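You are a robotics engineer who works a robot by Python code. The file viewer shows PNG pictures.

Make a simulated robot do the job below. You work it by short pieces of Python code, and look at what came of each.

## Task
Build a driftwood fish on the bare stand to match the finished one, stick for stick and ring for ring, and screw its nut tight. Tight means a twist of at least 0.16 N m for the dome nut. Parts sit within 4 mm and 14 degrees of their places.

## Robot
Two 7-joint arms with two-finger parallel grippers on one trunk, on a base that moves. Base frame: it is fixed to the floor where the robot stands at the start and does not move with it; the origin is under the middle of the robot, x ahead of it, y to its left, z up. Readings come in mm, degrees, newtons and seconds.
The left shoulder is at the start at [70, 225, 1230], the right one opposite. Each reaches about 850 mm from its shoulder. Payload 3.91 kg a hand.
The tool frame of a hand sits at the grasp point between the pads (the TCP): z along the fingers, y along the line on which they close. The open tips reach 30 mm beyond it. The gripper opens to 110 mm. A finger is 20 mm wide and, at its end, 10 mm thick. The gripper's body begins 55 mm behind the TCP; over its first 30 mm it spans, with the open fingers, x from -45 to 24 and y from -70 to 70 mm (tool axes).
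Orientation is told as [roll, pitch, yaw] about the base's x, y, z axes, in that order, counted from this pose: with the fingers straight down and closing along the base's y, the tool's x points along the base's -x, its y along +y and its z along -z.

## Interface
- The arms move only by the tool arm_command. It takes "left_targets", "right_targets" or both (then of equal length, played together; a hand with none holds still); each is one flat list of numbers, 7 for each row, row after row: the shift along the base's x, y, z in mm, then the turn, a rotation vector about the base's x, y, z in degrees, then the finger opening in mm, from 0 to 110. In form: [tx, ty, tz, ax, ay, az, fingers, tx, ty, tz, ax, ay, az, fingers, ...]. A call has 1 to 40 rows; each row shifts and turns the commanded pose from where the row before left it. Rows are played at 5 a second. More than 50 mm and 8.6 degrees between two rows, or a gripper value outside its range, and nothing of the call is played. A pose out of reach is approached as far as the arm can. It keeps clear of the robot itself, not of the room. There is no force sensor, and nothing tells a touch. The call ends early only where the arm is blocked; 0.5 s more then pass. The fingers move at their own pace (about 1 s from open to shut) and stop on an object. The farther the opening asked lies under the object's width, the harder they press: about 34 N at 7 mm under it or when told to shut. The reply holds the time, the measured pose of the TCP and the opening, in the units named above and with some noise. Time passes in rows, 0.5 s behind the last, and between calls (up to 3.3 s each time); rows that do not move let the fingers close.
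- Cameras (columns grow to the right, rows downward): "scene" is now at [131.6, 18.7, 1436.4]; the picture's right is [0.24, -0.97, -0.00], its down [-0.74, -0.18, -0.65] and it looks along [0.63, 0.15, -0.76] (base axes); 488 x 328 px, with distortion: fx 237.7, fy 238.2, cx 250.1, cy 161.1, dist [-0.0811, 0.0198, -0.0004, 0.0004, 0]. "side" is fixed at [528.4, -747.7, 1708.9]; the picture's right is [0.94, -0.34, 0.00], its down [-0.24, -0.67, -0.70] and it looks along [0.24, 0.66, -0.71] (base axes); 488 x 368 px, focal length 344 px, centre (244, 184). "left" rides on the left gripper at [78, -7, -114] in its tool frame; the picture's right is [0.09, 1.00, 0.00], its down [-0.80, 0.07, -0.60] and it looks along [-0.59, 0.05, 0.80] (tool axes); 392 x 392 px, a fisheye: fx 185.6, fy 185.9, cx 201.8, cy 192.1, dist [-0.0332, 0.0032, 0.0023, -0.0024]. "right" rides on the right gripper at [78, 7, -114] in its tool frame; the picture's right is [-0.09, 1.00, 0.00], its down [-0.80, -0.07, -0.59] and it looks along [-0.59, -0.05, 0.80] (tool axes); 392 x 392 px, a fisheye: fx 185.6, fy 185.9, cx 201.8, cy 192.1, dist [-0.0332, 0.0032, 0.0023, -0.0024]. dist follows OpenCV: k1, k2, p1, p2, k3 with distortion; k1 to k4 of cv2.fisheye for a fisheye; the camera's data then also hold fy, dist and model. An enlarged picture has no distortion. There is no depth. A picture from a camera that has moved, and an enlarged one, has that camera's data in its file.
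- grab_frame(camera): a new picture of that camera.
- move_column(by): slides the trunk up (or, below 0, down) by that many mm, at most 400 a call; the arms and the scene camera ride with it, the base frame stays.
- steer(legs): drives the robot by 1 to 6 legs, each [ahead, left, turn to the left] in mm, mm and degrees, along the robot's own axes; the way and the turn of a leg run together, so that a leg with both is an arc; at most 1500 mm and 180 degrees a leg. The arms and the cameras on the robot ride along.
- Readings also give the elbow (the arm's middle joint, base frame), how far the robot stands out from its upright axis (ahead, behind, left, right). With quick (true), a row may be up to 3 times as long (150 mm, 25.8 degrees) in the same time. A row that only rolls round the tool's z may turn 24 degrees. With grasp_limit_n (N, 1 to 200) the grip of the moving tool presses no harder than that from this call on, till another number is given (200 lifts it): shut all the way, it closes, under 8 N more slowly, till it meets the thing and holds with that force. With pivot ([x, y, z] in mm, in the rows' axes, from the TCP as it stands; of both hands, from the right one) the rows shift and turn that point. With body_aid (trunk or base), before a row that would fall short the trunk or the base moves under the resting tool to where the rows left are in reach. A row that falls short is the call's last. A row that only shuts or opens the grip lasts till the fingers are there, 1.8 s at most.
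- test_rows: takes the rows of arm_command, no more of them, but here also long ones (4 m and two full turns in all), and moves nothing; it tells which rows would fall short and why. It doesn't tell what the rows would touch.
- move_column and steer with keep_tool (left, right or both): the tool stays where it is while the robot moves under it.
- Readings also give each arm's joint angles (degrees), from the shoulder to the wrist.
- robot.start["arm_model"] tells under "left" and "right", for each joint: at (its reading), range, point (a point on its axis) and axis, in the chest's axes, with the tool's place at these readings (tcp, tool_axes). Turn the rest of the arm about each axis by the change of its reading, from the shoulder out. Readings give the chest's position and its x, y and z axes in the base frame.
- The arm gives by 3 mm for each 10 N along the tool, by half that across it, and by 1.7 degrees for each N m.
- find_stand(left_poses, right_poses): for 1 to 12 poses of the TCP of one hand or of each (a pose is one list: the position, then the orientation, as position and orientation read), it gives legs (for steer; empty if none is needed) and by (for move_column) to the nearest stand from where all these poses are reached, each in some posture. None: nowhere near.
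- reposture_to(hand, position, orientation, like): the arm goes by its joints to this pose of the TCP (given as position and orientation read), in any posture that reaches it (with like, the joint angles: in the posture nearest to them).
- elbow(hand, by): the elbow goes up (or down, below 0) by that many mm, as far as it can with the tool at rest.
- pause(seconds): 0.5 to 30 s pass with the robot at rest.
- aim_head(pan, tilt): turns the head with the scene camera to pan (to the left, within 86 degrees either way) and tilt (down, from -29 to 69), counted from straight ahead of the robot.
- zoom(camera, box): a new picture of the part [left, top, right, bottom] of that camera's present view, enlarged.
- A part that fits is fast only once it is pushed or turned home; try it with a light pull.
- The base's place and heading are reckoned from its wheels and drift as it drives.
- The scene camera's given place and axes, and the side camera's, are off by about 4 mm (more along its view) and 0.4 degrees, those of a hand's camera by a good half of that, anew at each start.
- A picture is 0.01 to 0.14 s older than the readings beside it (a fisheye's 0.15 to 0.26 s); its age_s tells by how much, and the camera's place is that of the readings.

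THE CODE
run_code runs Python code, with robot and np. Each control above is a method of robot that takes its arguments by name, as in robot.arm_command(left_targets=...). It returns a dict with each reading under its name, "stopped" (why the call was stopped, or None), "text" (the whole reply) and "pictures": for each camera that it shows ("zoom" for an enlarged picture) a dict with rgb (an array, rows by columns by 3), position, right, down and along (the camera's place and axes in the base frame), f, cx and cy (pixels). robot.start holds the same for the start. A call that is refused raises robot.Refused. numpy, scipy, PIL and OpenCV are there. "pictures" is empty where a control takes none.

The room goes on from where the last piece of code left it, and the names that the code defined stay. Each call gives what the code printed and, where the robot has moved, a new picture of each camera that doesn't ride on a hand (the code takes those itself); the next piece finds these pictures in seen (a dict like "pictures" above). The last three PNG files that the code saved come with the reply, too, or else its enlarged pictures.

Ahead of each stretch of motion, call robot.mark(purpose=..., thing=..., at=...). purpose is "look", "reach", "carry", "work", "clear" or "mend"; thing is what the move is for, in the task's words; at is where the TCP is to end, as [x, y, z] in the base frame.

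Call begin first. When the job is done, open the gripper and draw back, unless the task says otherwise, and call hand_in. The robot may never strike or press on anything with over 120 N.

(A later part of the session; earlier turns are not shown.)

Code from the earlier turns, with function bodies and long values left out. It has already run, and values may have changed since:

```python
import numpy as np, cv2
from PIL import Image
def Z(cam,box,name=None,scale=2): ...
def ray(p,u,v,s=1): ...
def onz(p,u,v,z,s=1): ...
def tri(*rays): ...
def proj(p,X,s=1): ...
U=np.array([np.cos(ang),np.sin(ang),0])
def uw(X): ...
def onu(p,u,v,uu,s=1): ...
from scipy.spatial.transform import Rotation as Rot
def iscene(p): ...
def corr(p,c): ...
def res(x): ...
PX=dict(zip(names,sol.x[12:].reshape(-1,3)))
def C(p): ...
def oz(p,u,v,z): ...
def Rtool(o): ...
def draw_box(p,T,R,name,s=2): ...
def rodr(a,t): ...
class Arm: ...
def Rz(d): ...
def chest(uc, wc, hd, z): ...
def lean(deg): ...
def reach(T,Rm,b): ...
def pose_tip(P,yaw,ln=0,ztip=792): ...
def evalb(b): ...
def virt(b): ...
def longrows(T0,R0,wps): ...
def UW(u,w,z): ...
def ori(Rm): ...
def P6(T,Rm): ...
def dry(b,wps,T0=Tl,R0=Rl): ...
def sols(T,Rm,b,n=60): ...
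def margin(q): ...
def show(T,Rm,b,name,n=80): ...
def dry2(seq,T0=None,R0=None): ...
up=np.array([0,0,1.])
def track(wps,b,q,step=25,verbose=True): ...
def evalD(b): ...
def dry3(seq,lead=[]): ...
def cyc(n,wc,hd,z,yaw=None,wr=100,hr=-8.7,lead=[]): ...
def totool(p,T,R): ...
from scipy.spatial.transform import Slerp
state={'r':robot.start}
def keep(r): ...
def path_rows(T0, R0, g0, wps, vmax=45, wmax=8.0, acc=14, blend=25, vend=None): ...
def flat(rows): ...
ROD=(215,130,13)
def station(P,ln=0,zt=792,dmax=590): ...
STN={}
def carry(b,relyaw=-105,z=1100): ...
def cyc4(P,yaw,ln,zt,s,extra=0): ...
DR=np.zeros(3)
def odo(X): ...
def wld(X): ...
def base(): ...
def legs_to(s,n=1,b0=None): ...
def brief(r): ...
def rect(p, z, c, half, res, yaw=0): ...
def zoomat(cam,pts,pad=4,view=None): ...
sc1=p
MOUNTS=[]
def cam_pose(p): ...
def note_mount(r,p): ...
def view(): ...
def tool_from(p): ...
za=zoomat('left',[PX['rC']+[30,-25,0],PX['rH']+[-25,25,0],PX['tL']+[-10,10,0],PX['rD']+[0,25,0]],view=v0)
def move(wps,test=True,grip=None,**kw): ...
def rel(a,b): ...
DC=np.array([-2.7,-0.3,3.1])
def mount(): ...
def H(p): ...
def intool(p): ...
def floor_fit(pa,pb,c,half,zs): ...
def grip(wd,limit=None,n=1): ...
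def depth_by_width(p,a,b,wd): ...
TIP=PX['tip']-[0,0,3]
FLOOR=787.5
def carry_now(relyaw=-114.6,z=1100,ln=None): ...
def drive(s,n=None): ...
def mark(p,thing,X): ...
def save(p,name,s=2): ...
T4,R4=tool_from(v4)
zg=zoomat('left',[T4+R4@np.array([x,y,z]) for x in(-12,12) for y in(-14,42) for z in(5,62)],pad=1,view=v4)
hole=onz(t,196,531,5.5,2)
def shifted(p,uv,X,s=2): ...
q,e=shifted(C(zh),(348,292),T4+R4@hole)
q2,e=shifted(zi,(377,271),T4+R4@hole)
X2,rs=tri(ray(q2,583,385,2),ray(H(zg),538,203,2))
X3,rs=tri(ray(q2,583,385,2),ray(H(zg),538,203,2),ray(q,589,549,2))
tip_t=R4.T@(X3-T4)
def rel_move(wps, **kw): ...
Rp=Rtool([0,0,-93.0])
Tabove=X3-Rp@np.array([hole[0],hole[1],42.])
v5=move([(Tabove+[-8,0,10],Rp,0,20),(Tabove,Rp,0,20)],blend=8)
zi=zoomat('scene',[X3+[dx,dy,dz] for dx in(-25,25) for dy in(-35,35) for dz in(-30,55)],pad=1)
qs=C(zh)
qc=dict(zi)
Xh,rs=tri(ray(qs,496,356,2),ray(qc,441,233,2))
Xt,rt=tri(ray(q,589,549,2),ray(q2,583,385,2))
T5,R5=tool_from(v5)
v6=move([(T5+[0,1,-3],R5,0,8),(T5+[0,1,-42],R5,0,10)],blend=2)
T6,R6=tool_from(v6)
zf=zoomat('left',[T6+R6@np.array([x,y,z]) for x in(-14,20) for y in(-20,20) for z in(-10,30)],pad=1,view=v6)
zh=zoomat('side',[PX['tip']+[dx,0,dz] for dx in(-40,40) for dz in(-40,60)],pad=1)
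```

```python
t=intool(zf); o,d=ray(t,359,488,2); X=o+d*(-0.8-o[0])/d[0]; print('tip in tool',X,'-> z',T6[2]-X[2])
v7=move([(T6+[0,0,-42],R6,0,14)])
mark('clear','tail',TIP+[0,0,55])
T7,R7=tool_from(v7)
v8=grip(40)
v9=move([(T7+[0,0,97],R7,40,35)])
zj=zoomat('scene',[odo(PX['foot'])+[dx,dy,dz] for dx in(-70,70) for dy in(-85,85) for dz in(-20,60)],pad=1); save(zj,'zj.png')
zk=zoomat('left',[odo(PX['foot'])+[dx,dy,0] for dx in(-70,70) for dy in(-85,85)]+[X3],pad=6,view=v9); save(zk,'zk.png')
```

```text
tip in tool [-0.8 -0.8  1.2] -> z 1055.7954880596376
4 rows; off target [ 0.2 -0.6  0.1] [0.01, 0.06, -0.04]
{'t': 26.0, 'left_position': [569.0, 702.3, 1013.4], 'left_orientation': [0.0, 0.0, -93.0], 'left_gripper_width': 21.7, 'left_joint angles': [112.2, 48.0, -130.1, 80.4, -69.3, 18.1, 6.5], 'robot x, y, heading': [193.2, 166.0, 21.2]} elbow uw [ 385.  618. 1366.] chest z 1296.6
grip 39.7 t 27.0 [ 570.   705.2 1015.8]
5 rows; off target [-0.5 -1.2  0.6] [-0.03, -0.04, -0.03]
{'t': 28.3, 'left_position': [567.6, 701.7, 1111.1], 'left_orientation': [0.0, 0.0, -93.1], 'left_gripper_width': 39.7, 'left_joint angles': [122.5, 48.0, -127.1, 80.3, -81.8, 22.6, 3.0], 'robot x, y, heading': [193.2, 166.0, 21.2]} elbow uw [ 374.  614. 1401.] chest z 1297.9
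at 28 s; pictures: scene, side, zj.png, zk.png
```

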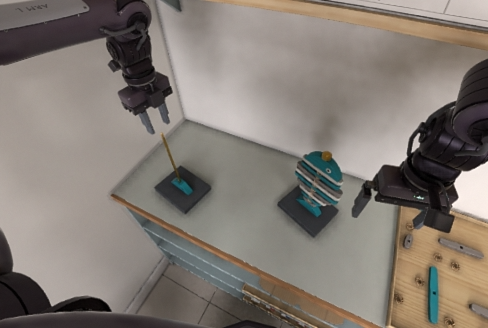

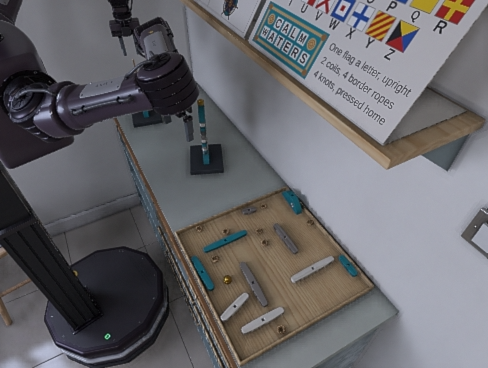

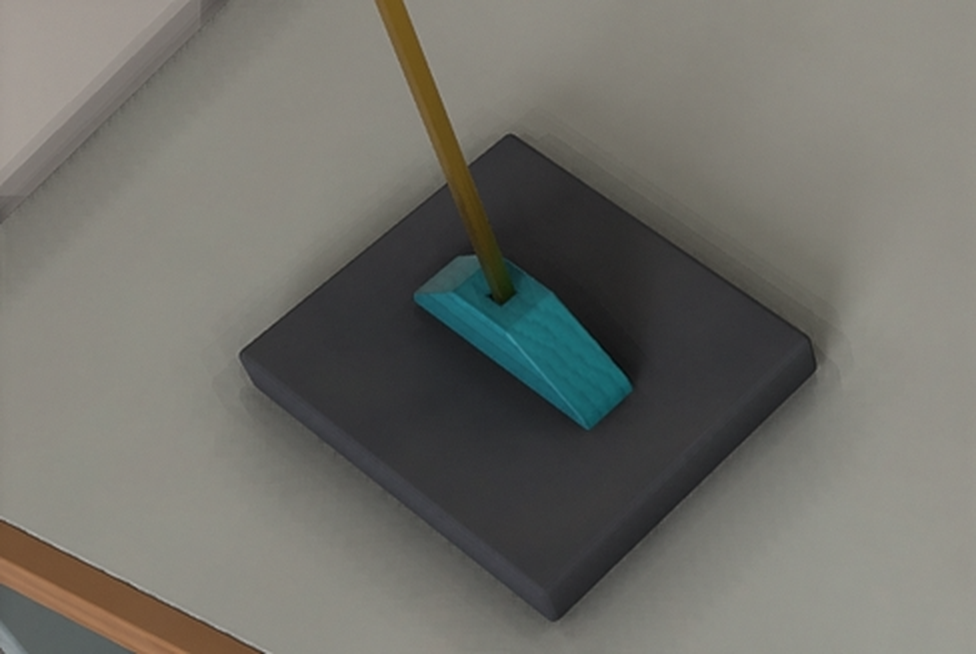

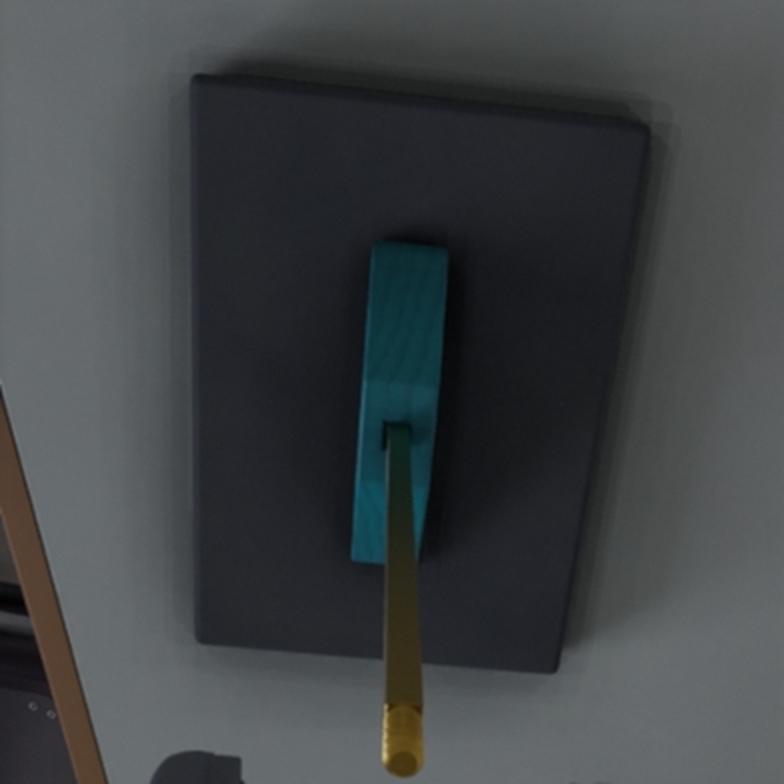

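```python
ZT=1056.3
im,to,fr=rect(H(za),797,PX['gT']+[10,-5,0],55,0.125,8.7); Image.fromarray(im).save('t.png')
im2,_,_=rect(sc1,797,PX['gT']+[10,-5,0],55,0.125,8.7); Image.fromarray(np.hstack([im,im2])).resize((1320,660)).save('t.png')
# pose estimate: commanded steps, blended with the two noisy measures
EST={}
def meas(r,v):
    Tc,Rc=tool_from(v); Tr_=np.array(r['left_position']); Rr_=Rtool(r['left_orientation'])
    return (Tc+Tr_)/2,Rot.from_matrix([Rc,Rr_]).mean().as_matrix()
EST['T'],EST['R']=meas(state['r'],v9)
def fuse(r,k):
    v=view(); note_mount(r,v); Tm,Rm_=meas(r,v); d=Tm-EST['T']; a=Rot.from_matrix(Rm_@EST['R'].T).as_rotvec()
    EST['T']=EST['T']+k*d; EST['R']=Rot.from_rotvec(k*a).as_matrix()@EST['R']; EST['v']=v
    return d,np.degrees(a)
def move(wps,test=True,limit=None,verbose=True,**kw):
    rows=path_rows(EST['T'],EST['R'],None,wps,**kw); L=np.linalg.norm(rows[:,:3],axis=1).sum()
    if test:
        t=robot.test_rows(left_targets=flat(rows[:40]))['text']
        if 'every row' not in t: print('NOT MOVED',t); raise RuntimeError('reach')
    for i in range(0,len(rows),40):
        a=dict(left_targets=flat(rows[i:i+40]))
        if limit: a['grasp_limit_n']=limit
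        r=keep(robot.arm_command(**a))
        if r.get('stopped'): fuse(r,1); raise RuntimeError('stopped')
    EST['T'],EST['R']=np.array(wps[-1][0],float),wps[-1][1]
    d,a=fuse(r,0.6 if L>150 else 0.3)
    if verbose: print(len(rows),'rows t',r['t'],'at',EST['T'],'off',d,np.round(a,2).tolist(),'grip',r['left_gripper_width'],'j',np.round(r['left_joint angles']).astype(int).tolist(),'elb',uw(wld(r['left_elbow'])).round())
def grip(wd,limit=None,n=1):
    a=dict(left_targets=[0,0,0,0,0,0,wd]*n)
    if limit: a['grasp_limit_n']=limit
    r=keep(robot.arm_command(**a)); d,_=fuse(r,0.3); print('grip',r['left_gripper_width'],'t',r['t'],'off',d); return r['left_gripper_width']
def drive(s,n=None):
    b0=base(); tgt=np.r_[odo(UW(s[0],s[1],0))[:2],s[2]+8.7+DR[2]]
    if n is None:
        sag=np.linalg.norm((tgt-b0)[:2])/2*np.tan(np.radians(abs(tgt[2]-b0[2]))/4); n=1 if sag<=26 else 2
    L=legs_to(s,n); r=keep(robot.steer(legs=L)); b1=base(); Q=Rz(b1[2]-b0[2])
    EST['T']=Q@(EST['T']-np.r_[b0[:2],0])+np.r_[b1[:2],0]; EST['R']=Q@EST['R']; d,a=fuse(r,0.5)
    print('legs',L,'landed off',b1-tgt,'t',r['t'],'hand off',d)
    if r.get('stopped'): raise RuntimeError('bump')
def hz(pts,pad=1):
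    # enlarged hand picture, posed by the blended estimate
    p=dict(zoomat('left',pts,pad=pad,view=EST['v'])); mc,mR=mount(); Rc=EST['R']@mR
    p['position']=EST['T']+EST['R']@(mc+DC); p['right'],p['down'],p['along']=Rc[:,0],Rc[:,1],Rc[:,2]; p['T'],p['R']=EST['T'].copy(),EST['R'].copy(); return p
def tt(p): return totool(p,p['T'],p['R'])
def tp(x,y,z): return EST['T']+EST['R']@np.array([x,y,z],float)
EST['v']=v9
print(np.std([m[0] for m in MOUNTS],0),np.mean([m[0] for m in MOUNTS],0))
DR=np.r_[(np.array([568.5,703.0])-PX['tip'][:2]),0.]; print(DR)
```

```text
[0.8 0.7 1. ] [  78.2   -6.5 -114.9]
[5.2 1.9 0. ]
at 28 s; pictures: t.png
```

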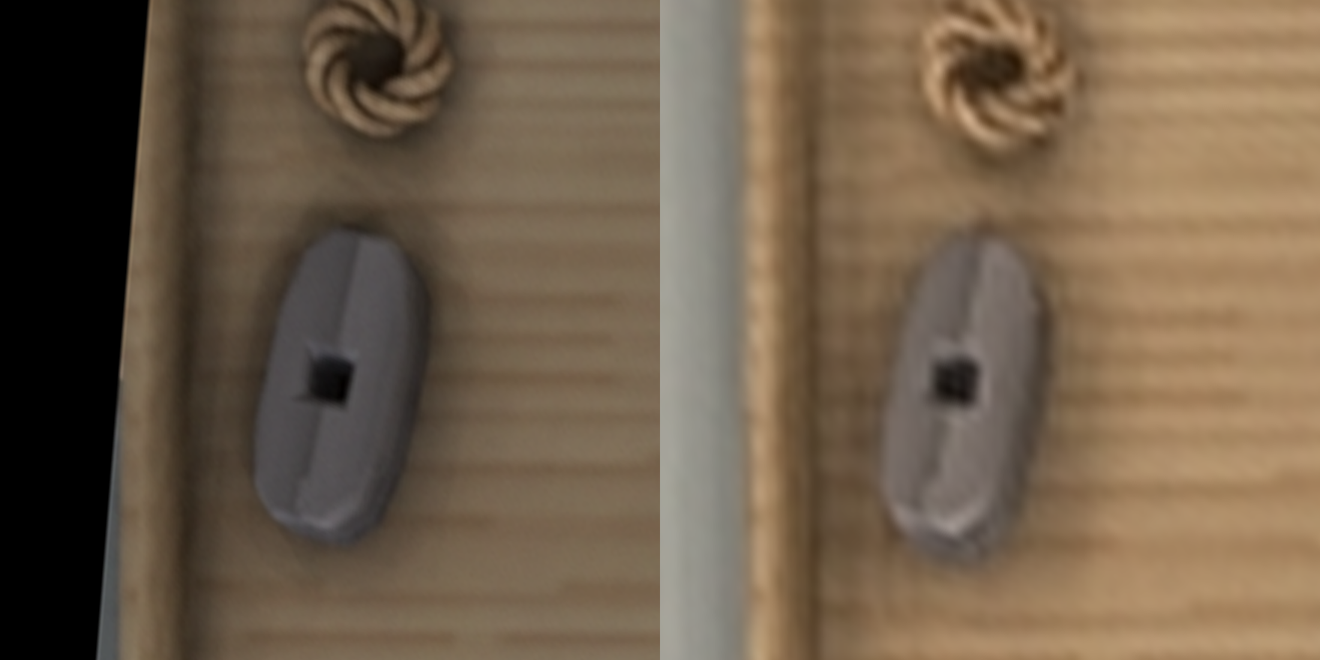

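```python
NAME=dict(gT='shortest grey stick',tS='short teal stick',wS='short white stick',gM='middle grey stick',tL='long teal stick',wL='long white stick',gL='long grey stick',tM='middle teal stick',wM='middle white stick',head='head',nut='dome nut')
for n in 'ABCDEFGH': NAME['r'+n]='rope ring'
def relyaw_for(n,yaw):
    y=yaw-(STN[n][0][2]+8.7); return y
def hover(n,yaw,op,ln=0,h=50,ztop=799,half=45,ztip=None,off=(0,0,0)):
    # from the carry pose: drive to the part's stand and hover over it
    drive(STN[n][0])
    P=odo(PX[n]+off); T,Rm=pose_tip(P,yaw+DR[2],0,FLOOR+2 if ztip is None else ztip)
    if ln:
        Rm=Rz(DR[2])@lean(ln)@Rtool([0,0,yaw]); T=np.array([P[0],P[1],FLOOR+2 if ztip is None else ztip])-30*Rm[:,2]
    Th=T-h*Rm[:,2]; u1=uw(wld(Th))[0]; T0=EST['T']; u0=uw(wld(T0))[0]
    Rmid=Slerp([0,1],Rot.from_matrix([EST['R'],Rm]))(0.55).as_matrix()
    if u1>740:
        f=np.clip((735-u0)/(u1-u0),0,1)*0.8; Tm=T0+(Th-T0)*f; Tm[2]=975; wps=[(Tm,Rmid,op),(Th,Rm,op)]
    else:
        Tm=T0+(Th-T0)*0.85; Tm[2]=Th[2]+70; wps=[(Tm,Slerp([0,1],Rot.from_matrix([EST['R'],Rm]))(0.85).as_matrix(),op),(Th,Rm,op)]
    move(wps,blend=40)
    return top(P,ztop,half,yaw+DR[2])
def top(P,ztop,half,yaw,name='t.png'):
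    global TO,FR,ZP
    Rm=Rz(yaw); pts=[np.array([P[0],P[1],ztop])+Rm@np.array([a*half,b*half,0]) for a in(-.9,.9) for b in(-.9,.9)]
    ZP=hz(pts); res=2*half/720
    im,TO,FR=rect(ZP,ztop,P,half,res,yaw)
    cv2.drawMarker(im,(360,360),(255,0,0),cv2.MARKER_CROSS,14,1)
    Image.fromarray(im).save(name); print('mm per px',res)
def to_carry(n,yaw,op,first=[]):
    mark('reach',NAME[n],odo(np.r_[PX[n][:2],FLOOR+32]))
    Tc,Rc=carry_now(relyaw=np.clip(relyaw_for(n,yaw),-150,-40))
    move(first+[(Tc,Rc,op)],blend=25)
print(STN['gT'],relyaw_for('gT',-182.7))
to_carry('gT',-182.7,30)
hover('gT',-182.7,30)
```

```text
((220, -50, -20), -13, 590) -171.39999999999998
8 rows t 30.4 at [ 456.3  509.4 1099.5] off [-0.8 -0.3 -0.9] [0.19, -0.19, 0.32] grip 30.0 j [133, 56, -124, 131, -77, 18, 10] elb [ 319.  632. 1412.]
legs [[21.6, -185.3, -32.5]] landed off [-5.5 -1.7 -0.7] t 32.9 hand off [ 1.2  4.3 -0.3]
11 rows t 36.3 at [815.3 -16.9 869. ] off [ 0.6  3.5 -0.8] [0.04, -0.16, 0.63] grip 30.0 j [89, 10, -128, 61, -55, 16, -24] elb [ 654.   71. 1282.]
mm per px 0.125
at 36 s; pictures: scene, side, t.png
```

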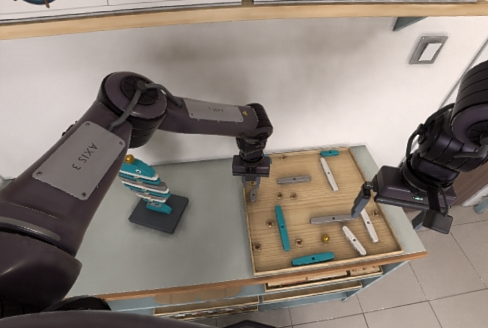

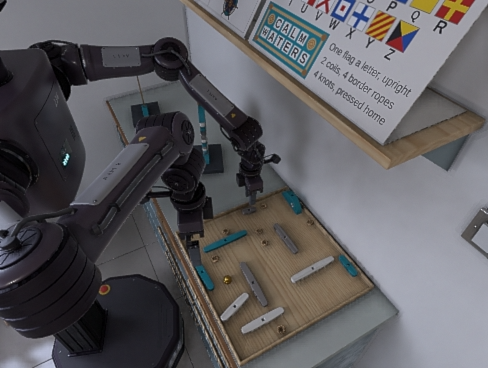

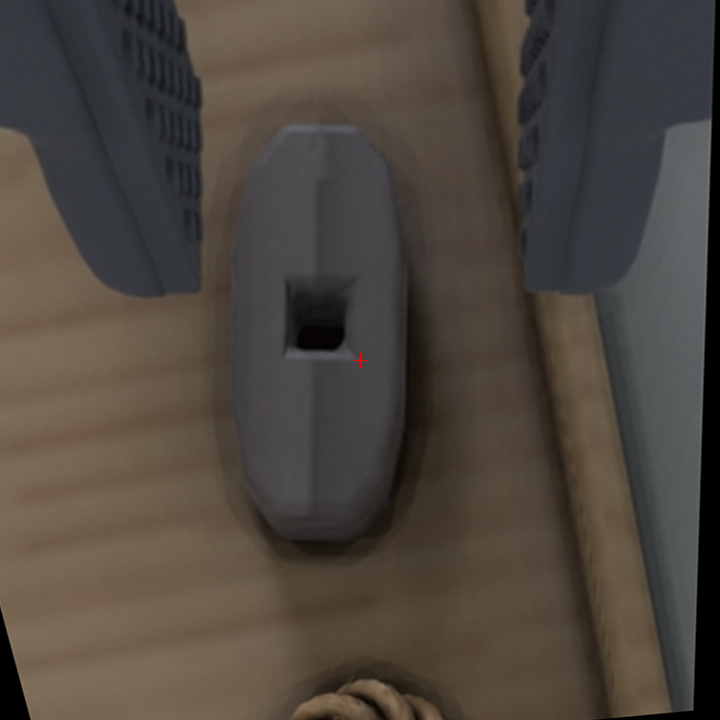

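```python
def descend(P,yaw,op,ztip,ln=0,v=16):
    Rm=Rz(DR[2])@lean(ln)@Rz(-DR[2])@Rtool([0,0,yaw]); T=np.array([P[0],P[1],ztip])-30*Rm[:,2]
    d=(T-EST['T'])@Rm[:,2]
    move([(T-min(28,0.6*d)*Rm[:,2],Rm,op,20),(T,Rm,op,v)],blend=6)
def inhand(name='zf.png',zs=(12,30),xr=(-16,20),yr=(-22,22)):
    p=hz([tp(x,y,z) for x in xr for y in yr for z in zs]); save(p,name); return p
print('drift',TO(321,318)-odo(PX['gT']))
Pg=TO(321,318)
descend(TO(305,318),-183,30,789.5)
pa=inhand('zg.png',yr=(-30,30))
grip(0,20)
zf=inhand()
```

```text
drift [-5.5 -4.6 -2.4]
4 rows t 37.5 at [809.5 -25.2 819.4] off [ 0.2  1.2 -0.2] [0.29, 0.14, 0.01] grip 30.0 j [81, 6, -126, 51, -54, 14, -29] elb [ 645.   49. 1240.]
grip 21.6 t 38.5 off [1.1 0.5 0.4]
at 39 s; pictures: scene, side, zg.png, zf.png
```

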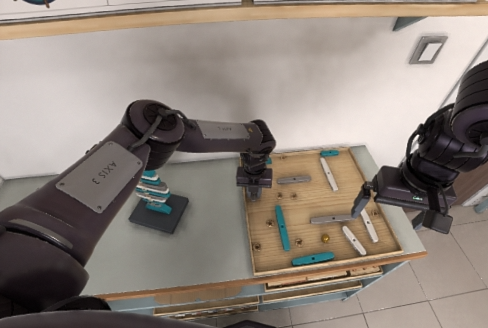

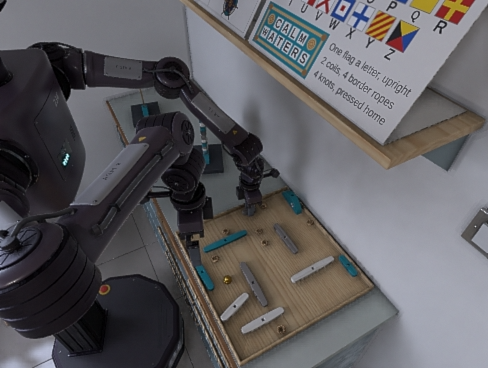

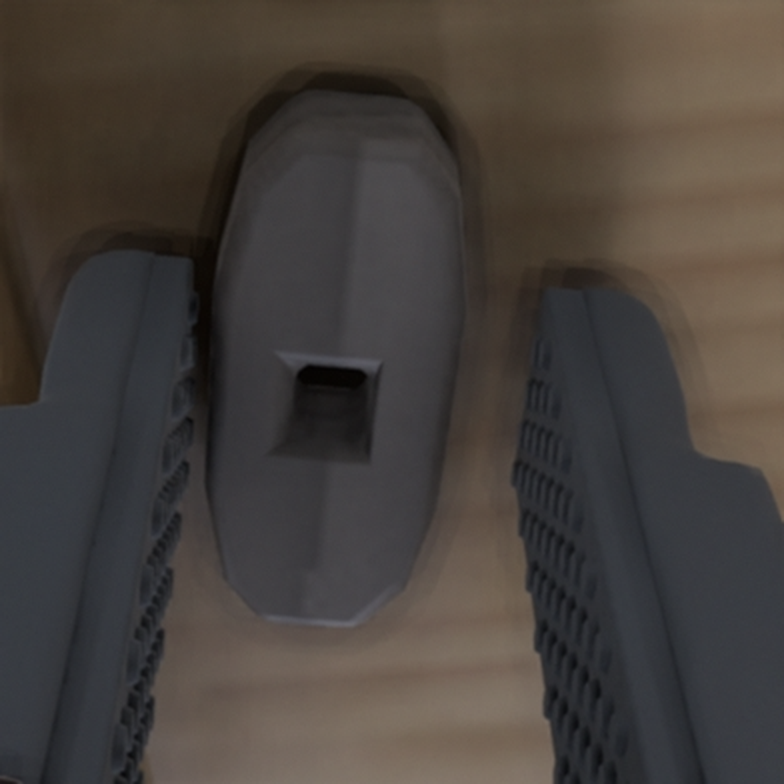

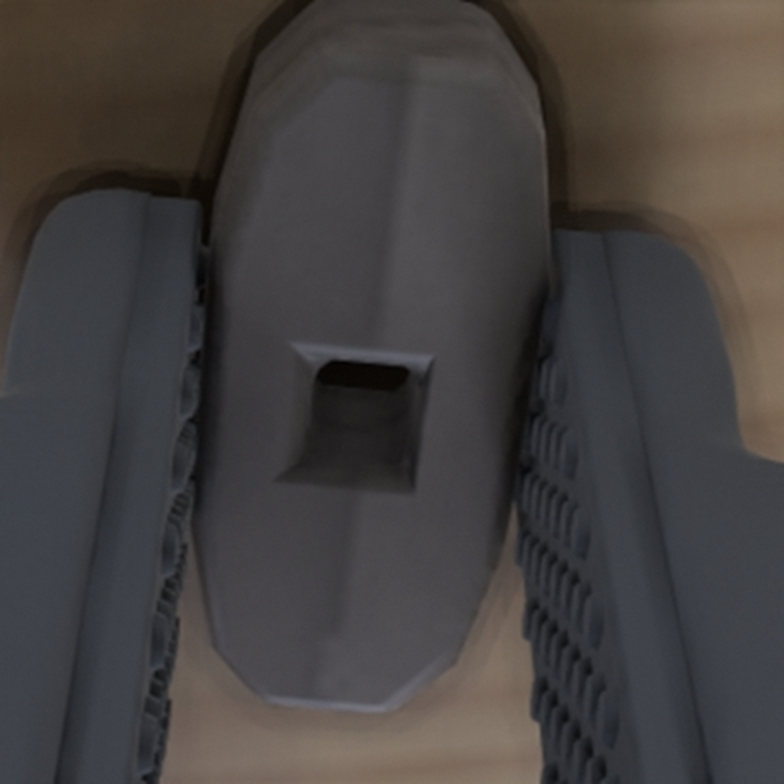

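```python
t=tt(zf); print('hole in tool',onz(t,353,416,20.4,2))
RODO=np.array([568.5,703.0,ZT]); DR[:2]=(Pg-Rz(DR[2])@PX['gT'])[:2]; print('DR',DR)
def drive(s,n=None):
    b0=base(); tgt=np.r_[odo(UW(s[0],s[1],0))[:2],s[2]+8.7+DR[2]]
    if n is None:
        sag=np.linalg.norm((tgt-b0)[:2])/2*np.tan(np.radians(abs(tgt[2]-b0[2]))/4); n=1 if sag<=26 else 2
    L=legs_to(s,n); r=keep(robot.steer(legs=L)); b1=base(); Q=Rz(b1[2]-b0[2]); z=EST['T'][2]
    EST['T']=Q@(EST['T']-np.r_[b0[:2],0])+np.r_[b1[:2],0]; EST['R']=Q@EST['R']; d,a=fuse(r,0.9); EST['T'][2]=z+0.4*d[2]
    print('legs',L,'landed off',b1-tgt,'t',r['t'],'hand off',d)
    if r.get('stopped'): raise RuntimeError('bump')
def lift_to_carry(thing,relyaw=-114.6,back=None):
    mark('carry',thing,RODO+[0,0,-40])
    T0,R0=EST['T'],EST['R']; Tc,Rc=carry_now(relyaw)
    if back is not None: Rc=Rc@back
    u0=uw(wld(T0))[0]; T1=T0-40*R0[:,2]; wps=[(T1,R0,0,30)]
    if u0>740:
        u1=uw(wld(Tc))[0]; f=1-np.clip((735-u1)/(u0-u1),0,1)*0.8; Tm=T0+(Tc-T0)*f; Tm[2]=975
        wps.append((Tm,Slerp([0,1],Rot.from_matrix([R0,Rc]))(0.55).as_matrix(),0))
    move(wps+[(Tc,Rc,0)],blend=30)
def approach(Rp,zb,side=None):
    # zb: depth of the part's underside under the TCP; stop 24 mm over the tip and 30 mm short of it
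    global zg,zh
    side=-30*np.array([np.cos(np.radians(-3)),np.sin(np.radians(-3)),0]) if side is None else side
    Tpre=RODO+(zb+24)*up+side
    move([((EST['T']+Tpre)/2*[1,1,0]+[0,0,max(Tpre[2],EST['T'][2])+4],Rp,0),(Tpre,Rp,0)])
    zg=hz([tp(x,y,z) for x in(-10,10) for y in(-13,13) for z in(15,30)]+[RODO+[dx,dy,0] for dx in(-12,12) for dy in(-14,14)]); save(zg,'zg.png')
    zh=zoomat('side',[PX['tip']+[dx,0,dz] for dx in(-62,22) for dz in(-15,60)],pad=1); save(zh,'zh.png',1)
lift_to_carry(NAME['gT']); drive(ROD); Rp=Rtool([0,0,-93.0]); approach(Rp,32.5)
```

```text
hole in tool [ 0.  -1.  20.4]
DR [-0.3 -2.8  0. ]
12 rows t 42.0 at [ 633.6  126.9 1100.6] off [ 0.5 -0.4  0.9] [0.06, -0.04, 0.01] grip 21.6 j [132, 56, -123, 131, -78, 18, 46] elb [ 585.  313. 1416.]
legs [[-17.5, 178.9, 33.7]] landed off [ 0.2  6.  -0.1] t 44.5 hand off [ 0.9 -5.  -0.1]
8 rows t 46.7 at [ 538.5  704.5 1114.1] off [-0.1 -0.2  2.2] [0.01, 0.01, -0.13] grip 21.6 j [128, 51, -132, 86, -80, 23, 4] elb [ 345.  628. 1414.]
at 47 s; pictures: scene, side, zg.png, zh.png
```

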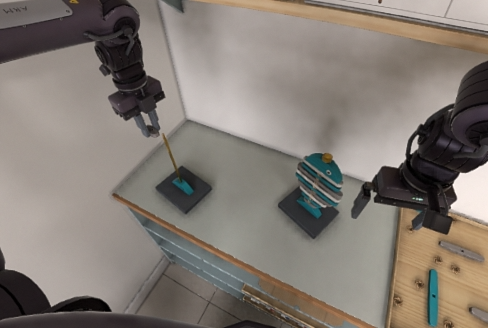

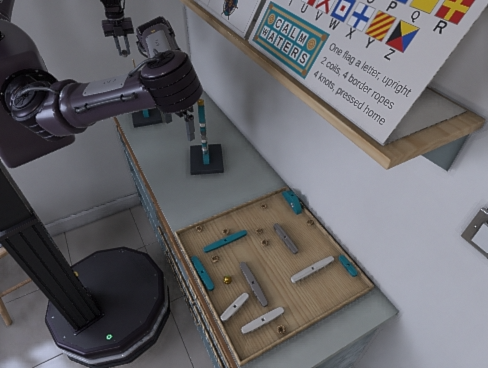

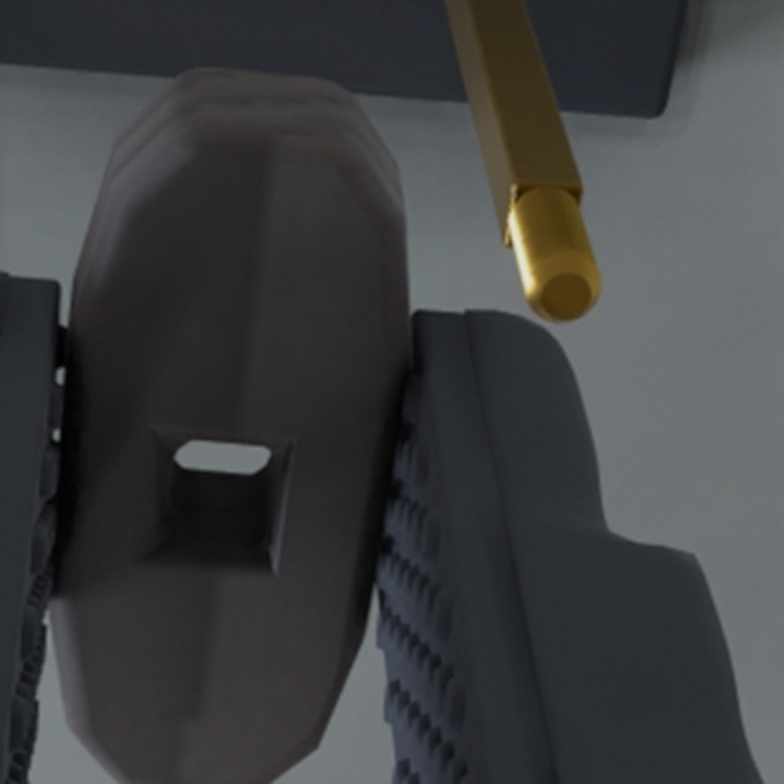

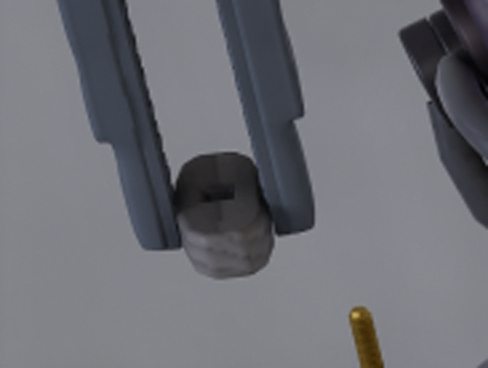

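```python
def locate(huv,tuv,zt,shuv=None,stuv=None):
    global RODO,HOLE
    HOLE=onz(tt(zg),*huv,zt,2); Ph=zg['T']+zg['R']@HOLE
    X1=onz(zg,*tuv,ZT,2); X=X1
    if shuv is not None:
        q,e=shifted(C(zh),shuv,Ph,1); X2,rs=tri(ray(q,*stuv,1),ray(zg,*tuv,2)); X=(X1+X2)/2; print('by side',X2,rs)
    print('hole',HOLE,'tip by height',X1,'moved',X-RODO); RODO=X.copy(); return X
def brass(p,X,rad=2.0):
    q=proj(p,X); k=p['f']*rad/np.linalg.norm(X-p['position']); x,y=int(q[0]),int(q[1]); k=int(k)
    c=p['rgb'][y-k:y+k+1,x-k:x+k+1].reshape(-1,3).astype(float)
    return float(np.mean((c[:,0]>1.15*c[:,1])&(c[:,1]>1.9*c[:,2])&(c[:,0]>30)))
def thread(Rp,thick,out=7):
    X=RODO; Tin=X-Rp@HOLE; Ta=Tin+(thick+5)*up
    d=(Ta-EST['T'])*[1,1,0]
    move([(Ta-0.12*d+7*up,Rp,0,18),(Ta+2*up,Rp,0,8),(Ta-4*up,Rp,0,6),(Tin-out*up,Rp,0,8)],blend=4)
    p=inhand(zs=(0,30)); f=brass(p,p['T']+p['R']@HOLE+(out-1)*up); print('brass',f); return f
def sink_release(op,depth=43):
    # tip ends `depth` behind the TCP
    T=EST['T'].copy(); T[2]=RODO[2]-depth
    move([(T,EST['R'],0,18)],verbose=False)
    mark('clear',CUR,RODO+55*up); grip(op)
def stack_pic(name='zj.png',ztop=900):
    p=zoomat('scene',[RODO*[1,1,0]+[dx,dy,z] for dx in(-50,50) for dy in(-85,85) for z in(795,ztop)],pad=1); save(p,name,1); return p
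CUR=NAME['gT']
locate((219,500),(567,296),20.4,(217,193),(360,311))
f=thread(Rp,12)
```

```text
by side [ 565.3  703.1 1058.5] [0.31, 0.31]
hole [-0.2 -0.6 20.4] tip by height [ 565.4  702.1 1056.3] moved [-3.1 -0.4  1.1]
7 rows t 48.3 at [ 566.   702.5 1070.5] off [ 0.3 -0.7 -1.2] [0.0, 0.08, -0.08] grip 21.6 j [120, 46, -133, 81, -73, 23, 6] elb [ 375.  612. 1398.]
brass 0.9369797859690844
at 48 s; pictures: scene, side, zf.png
```

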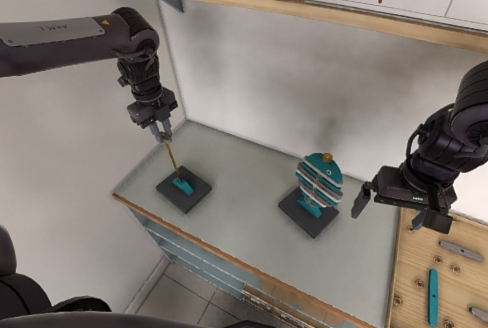

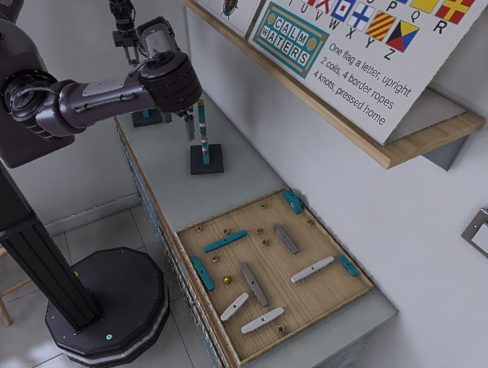

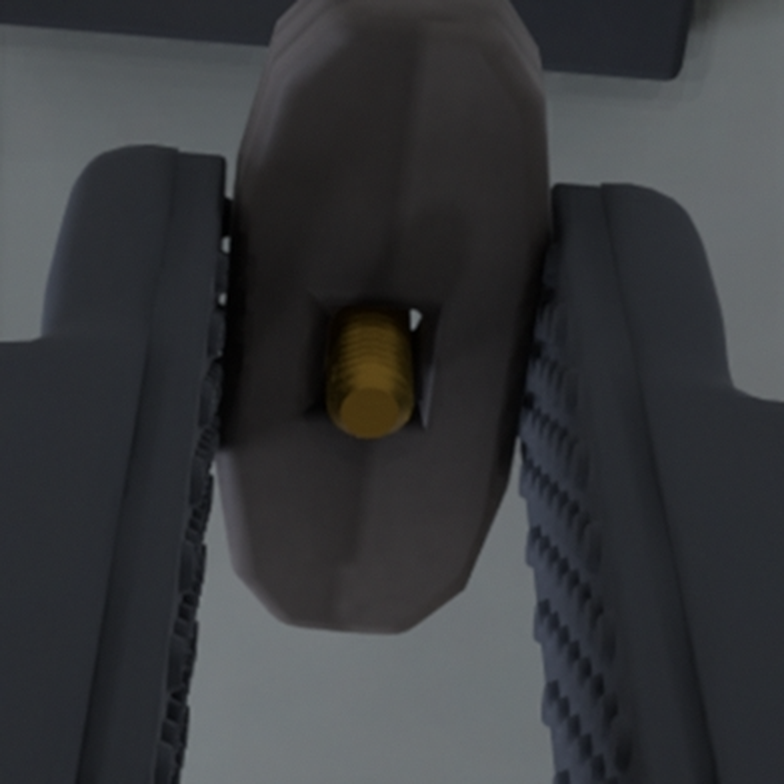

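```python
def leave(n,yaw,op,ztop=900):
    # rise off the rod and draw back toward the next part
    T=EST['T'].copy(); T[2]=RODO[2]+58
    Tc,Rc=carry_now(relyaw=np.clip(relyaw_for(n,yaw),-150,-40))
    move([(T,EST['R'],op,40),(Tc,Rc,op)],blend=14)
    p=stack_pic(ztop=ztop)
    mark('reach',NAME[n],odo(np.r_[PX[n][:2],FLOOR+32]))
    return p
sink_release(36)
leave('rD',-100,36)
hover('rD',-100,36,ztop=791.3,half=40)
```

```text
grip 35.9 t 50.7 off [ 0.9  0.2 -1.2]
11 rows t 53.2 at [ 454.4  508.9 1100.5] off [ 0.5 -1.3  0.8] [0.34, -0.2, 0.23] grip 35.9 j [132, 56, -124, 131, -78, 18, 74] elb [ 320.  636. 1411.]
legs [[20.6, -187.9, -35.9]] landed off [ 1.3 -2.3 -0.4] t 55.4 hand off [ 0.8  4.5 -1.2]
10 rows t 58.5 at [705.1 -81.6 869.9] off [-1.7 -2.4  0.7] [0.25, 0.15, 0.09] grip 35.9 j [92, 12, -127, 84, -54, 5, 78] elb [ 667.   52. 1302.]
mm per px 0.1111111111111111
at 59 s; pictures: scene, side, zj.png, t.png
```

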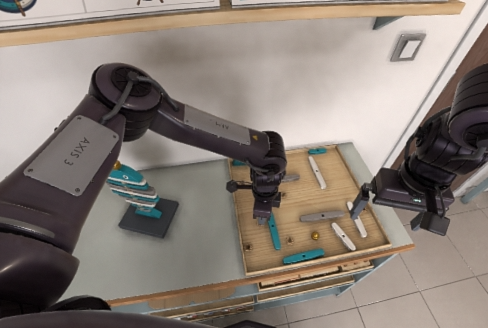

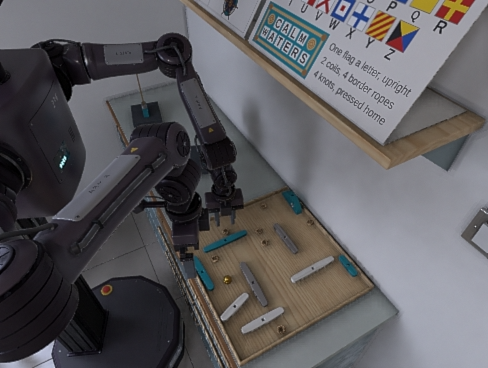

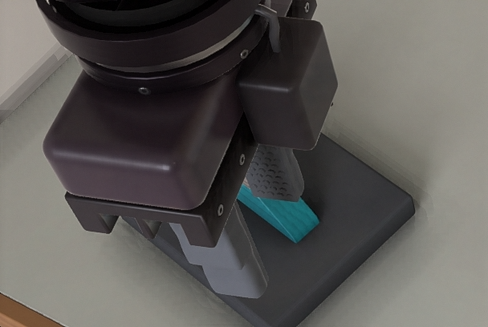

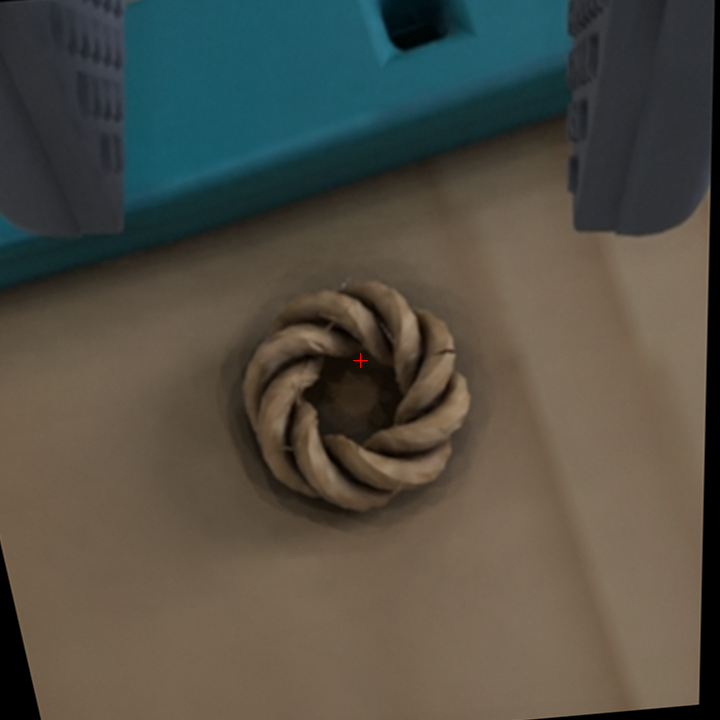

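```python
def take(n,uv,yaw,op,ztip,off=None,lim=20,ln=0):
    global zf,CUR
    Pg=TO(*uv); d=(Pg-odo(PX[n]))[:2]; DR[:2]+=d; CUR=NAME[n]; print('drift step',d,'DR',DR)
    descend(Pg if off is None else TO(*off),yaw,op,ztip,ln)
    w=grip(0,lim); zf=inhand(); return w
take('rD',(356,396),-100,36,788.3,lim=15)
```

```text
drift step [1.1 3.9] DR [0.9 1.1 0. ]
4 rows t 59.7 at [707.7 -76.3 817.8] off [ 1.3  0.1 -1.6] [0.23, 0.09, 0.12] grip 35.9 j [84, 10, -128, 76, -51, 3, 73] elb [ 661.   43. 1262.]
grip 23.1 t 61.1 off [ 0.9 -0.1 -0.1]
at 61 s; pictures: scene, side, zf.png
```

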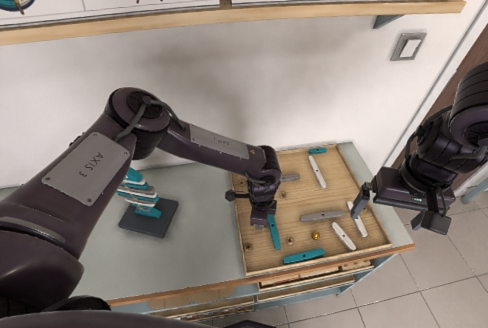

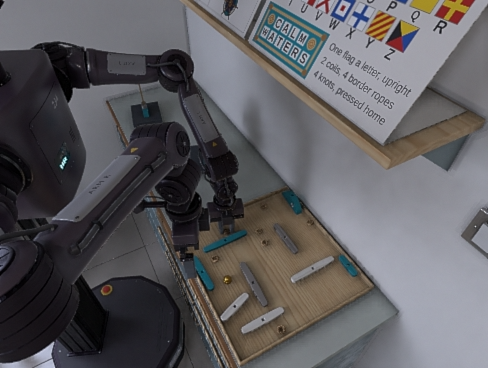

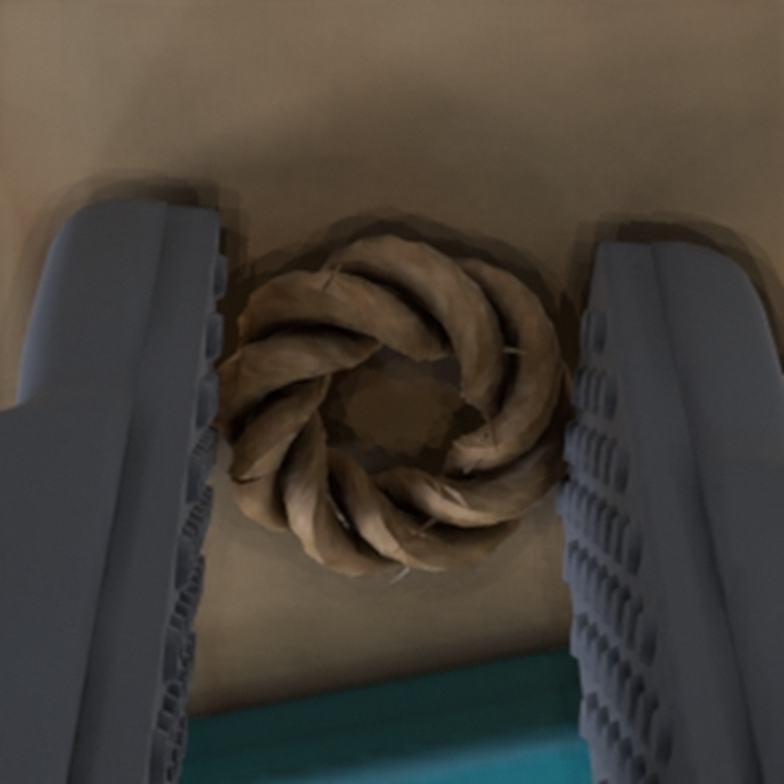

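```python
print('ring in tool',onz(tt(zf),394,411,26.5,2))
def bring(zb,ztop=900,Rp_=None,back=None,relyaw=-114.6):
    lift_to_carry(CUR,relyaw,back); drive(ROD); approach(Rp if Rp_ is None else Rp_,zb)
    p=stack_pic('zj.png',ztop)
    a=np.array(Image.open('zh.png')); b=p['rgb']; o=np.zeros((368,a.shape[1]+b.shape[1],3),np.uint8); o[:a.shape[0],:a.shape[1]]=a; o[:b.shape[0],a.shape[1]:]=b
    Image.fromarray(o).save('zh.png'); import os; os.remove('zj.png')
bring(31,ztop=860)
```

```text
ring in tool [-2.1 -0.3 26.5]
11 rows t 64.1 at [ 641.3  103.3 1099.7] off [ 0.6  1.6 -0.5] [-0.25, 0.03, 0.09] grip 23.1 j [130, 57, -123, 131, -78, 17, 45] elb [ 601.  291. 1410.]
legs [[-21.4, 188.3, 36.4]] landed off [ 0.4 -1.  -0.3] t 66.4 hand off [ 3.5 -3.4  0. ]
8 rows t 68.9 at [ 535.3  703.9 1112.7] off [-0.1 -0.4  0.5] [-0.06, -0.05, 0.2] grip 23.1 j [126, 54, -131, 87, -81, 21, 4] elb [ 341.  628. 1408.]
at 69 s; pictures: scene, side, zg.png, zh.png
```

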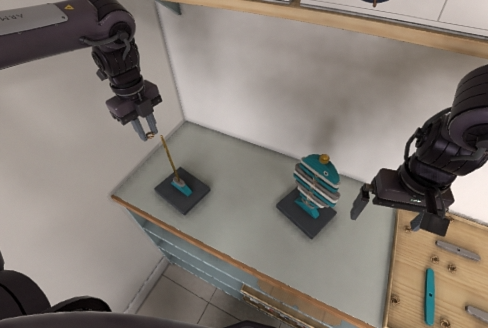

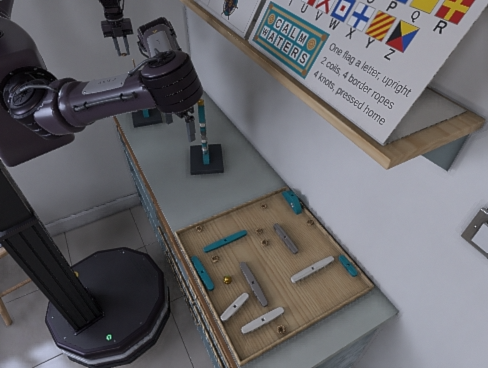

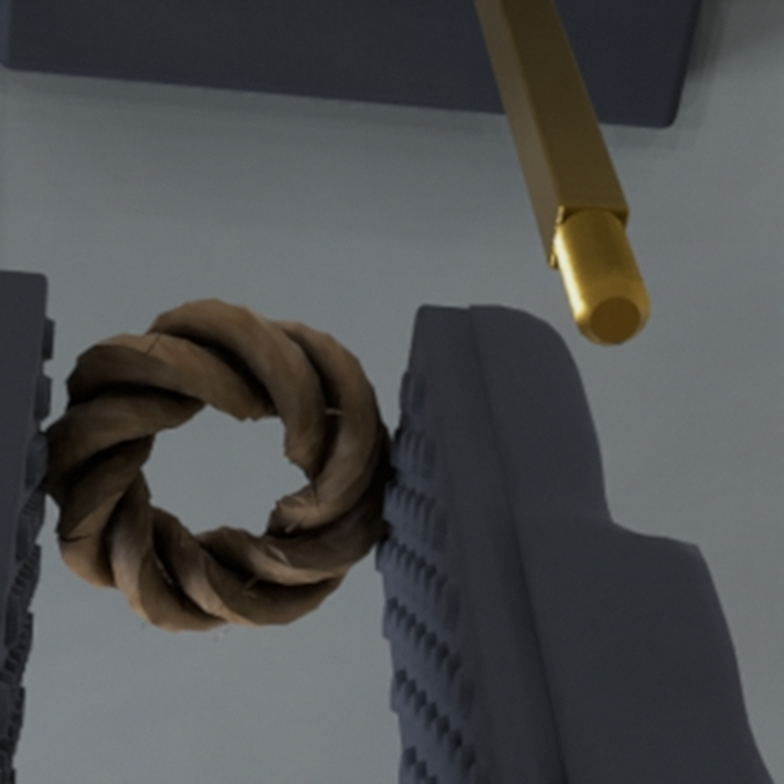

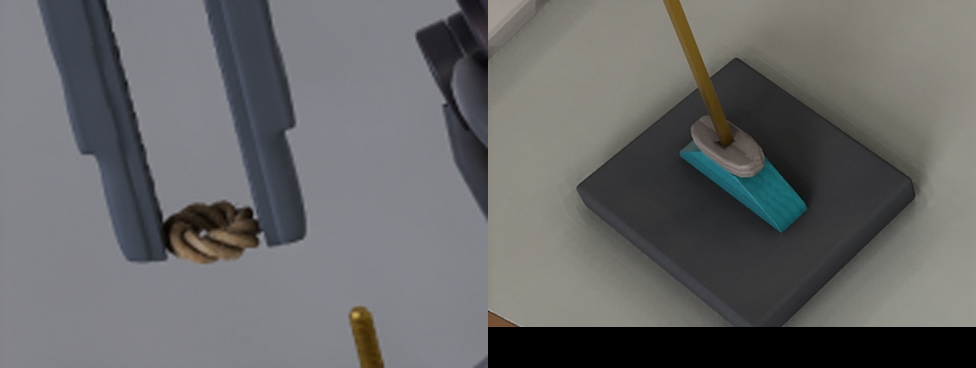

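```python
locate((222,468),(615,320),27.2,(212,232),(360,311))
f=thread(Rp,5,out=9)
if f>0.5:
    sink_release(36)
```

```text
by side [ 566.4  701.4 1059.6] [0.17, 0.17]
hole [-2.2  0.1 27.2] tip by height [ 567.   699.9 1056.3] moved [ 1.3 -1.9  0.5]
7 rows t 70.8 at [ 566.8  702.8 1076. ] off [ 0.1 -0.1 -0.4] [-0.02, -0.01, -0.35] grip 23.1 j [120, 48, -130, 81, -76, 22, 4] elb [ 372.  613. 1394.]
brass 0.8145065398335315
grip 36.6 t 73.3 off [-0.9 -0.1 -0.5]
at 73 s; pictures: scene, side, zf.png
```

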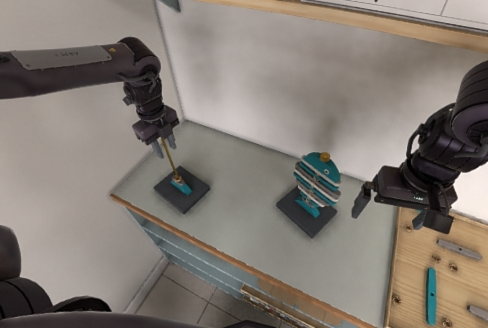

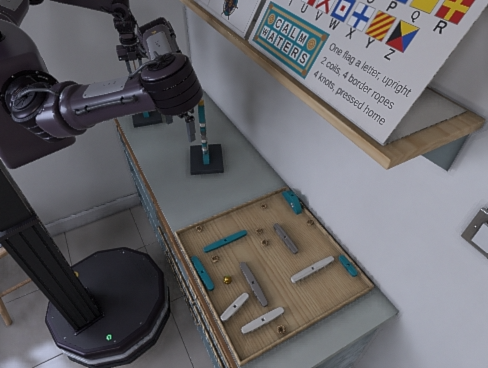

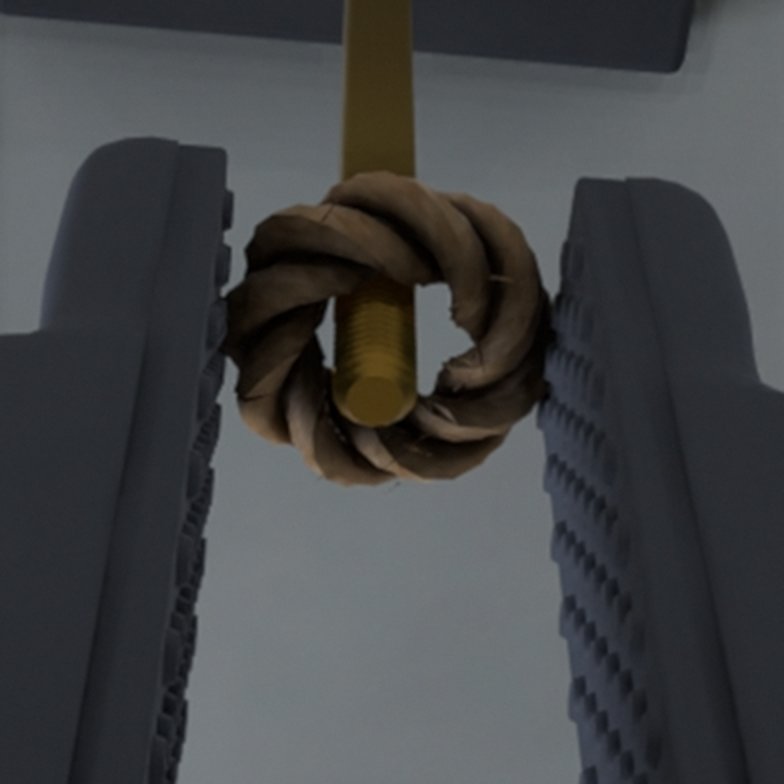

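```python
ZT=1058.0; BIAS=np.array([-0.6,0,0])
def hoverR(n,Rm,op,ztip,h=50,ztop=799,half=45,off=(0,0,0),yawpic=None):
    drive(STN[n][0])
    P=odo(PX[n]+off); Rm=Rz(DR[2])@Rm; T=np.array([P[0],P[1],ztip])-30*Rm[:,2]
    Th=T-h*Rm[:,2]; u1=uw(wld(Th))[0]; T0=EST['T']; u0=uw(wld(T0))[0]; sl=Slerp([0,1],Rot.from_matrix([EST['R'],Rm]))
    f=np.clip((735-u0)/(u1-u0),0,1)*0.8; Tm=T0+(Th-T0)*f; Tm[2]=975
    move([(Tm,sl(0.4).as_matrix(),op),(Th-30*Rm[:,2]-25*U,sl(0.95).as_matrix(),op),(Th,Rm,op,25)],blend=25)
    return top(odo(PX[n]),ztop,half,yawpic+DR[2])
def leave(n,yaw,op):
    T=EST['T'].copy(); T[2]=RODO[2]+58
    Tc,Rc=carry_now(relyaw=np.clip(relyaw_for(n,yaw),-150,-40))
    move([(T,EST['R'],36,40),(Tc,Rc,op)],blend=14)
    mark('reach',NAME[n],odo(np.r_[PX[n][:2],FLOOR+32]))
pj=stack_pic('zj.png',860)
leave('tS',4.6,88)
hoverR('tS',Rtool([0,-12,4.6]),88,790.3,h=55,half=62,off=-4*U,yawpic=4.6)
```

```text
15 rows t 77.3 at [ 456.4  506.3 1099.5] off [ 0.   0.9 -0.9] [0.1, -0.23, -0.04] grip 87.6 j [134, 56, -125, 131, -77, 19, 120] elb [ 316.  628. 1412.]
legs [[4.8, -307.1, -25.35], [135.8, -275.4, -25.35]] landed off [ -2.7 -15.9  -0.1] t 81.7 hand off [2.5 3.3 0.2]
14 rows t 85.0 at [ 995.8 -327.3  873. ] off [ 0.4  1.  -0.7] [-0.11, -0.1, 0.02] grip 87.6 j [87, 55, -120, 71, -51, -1, 143] elb [ 707. -285. 1276.]
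mm per px 0.17222222222222222
at 85 s; pictures: scene, side, zj.png, t.png
```

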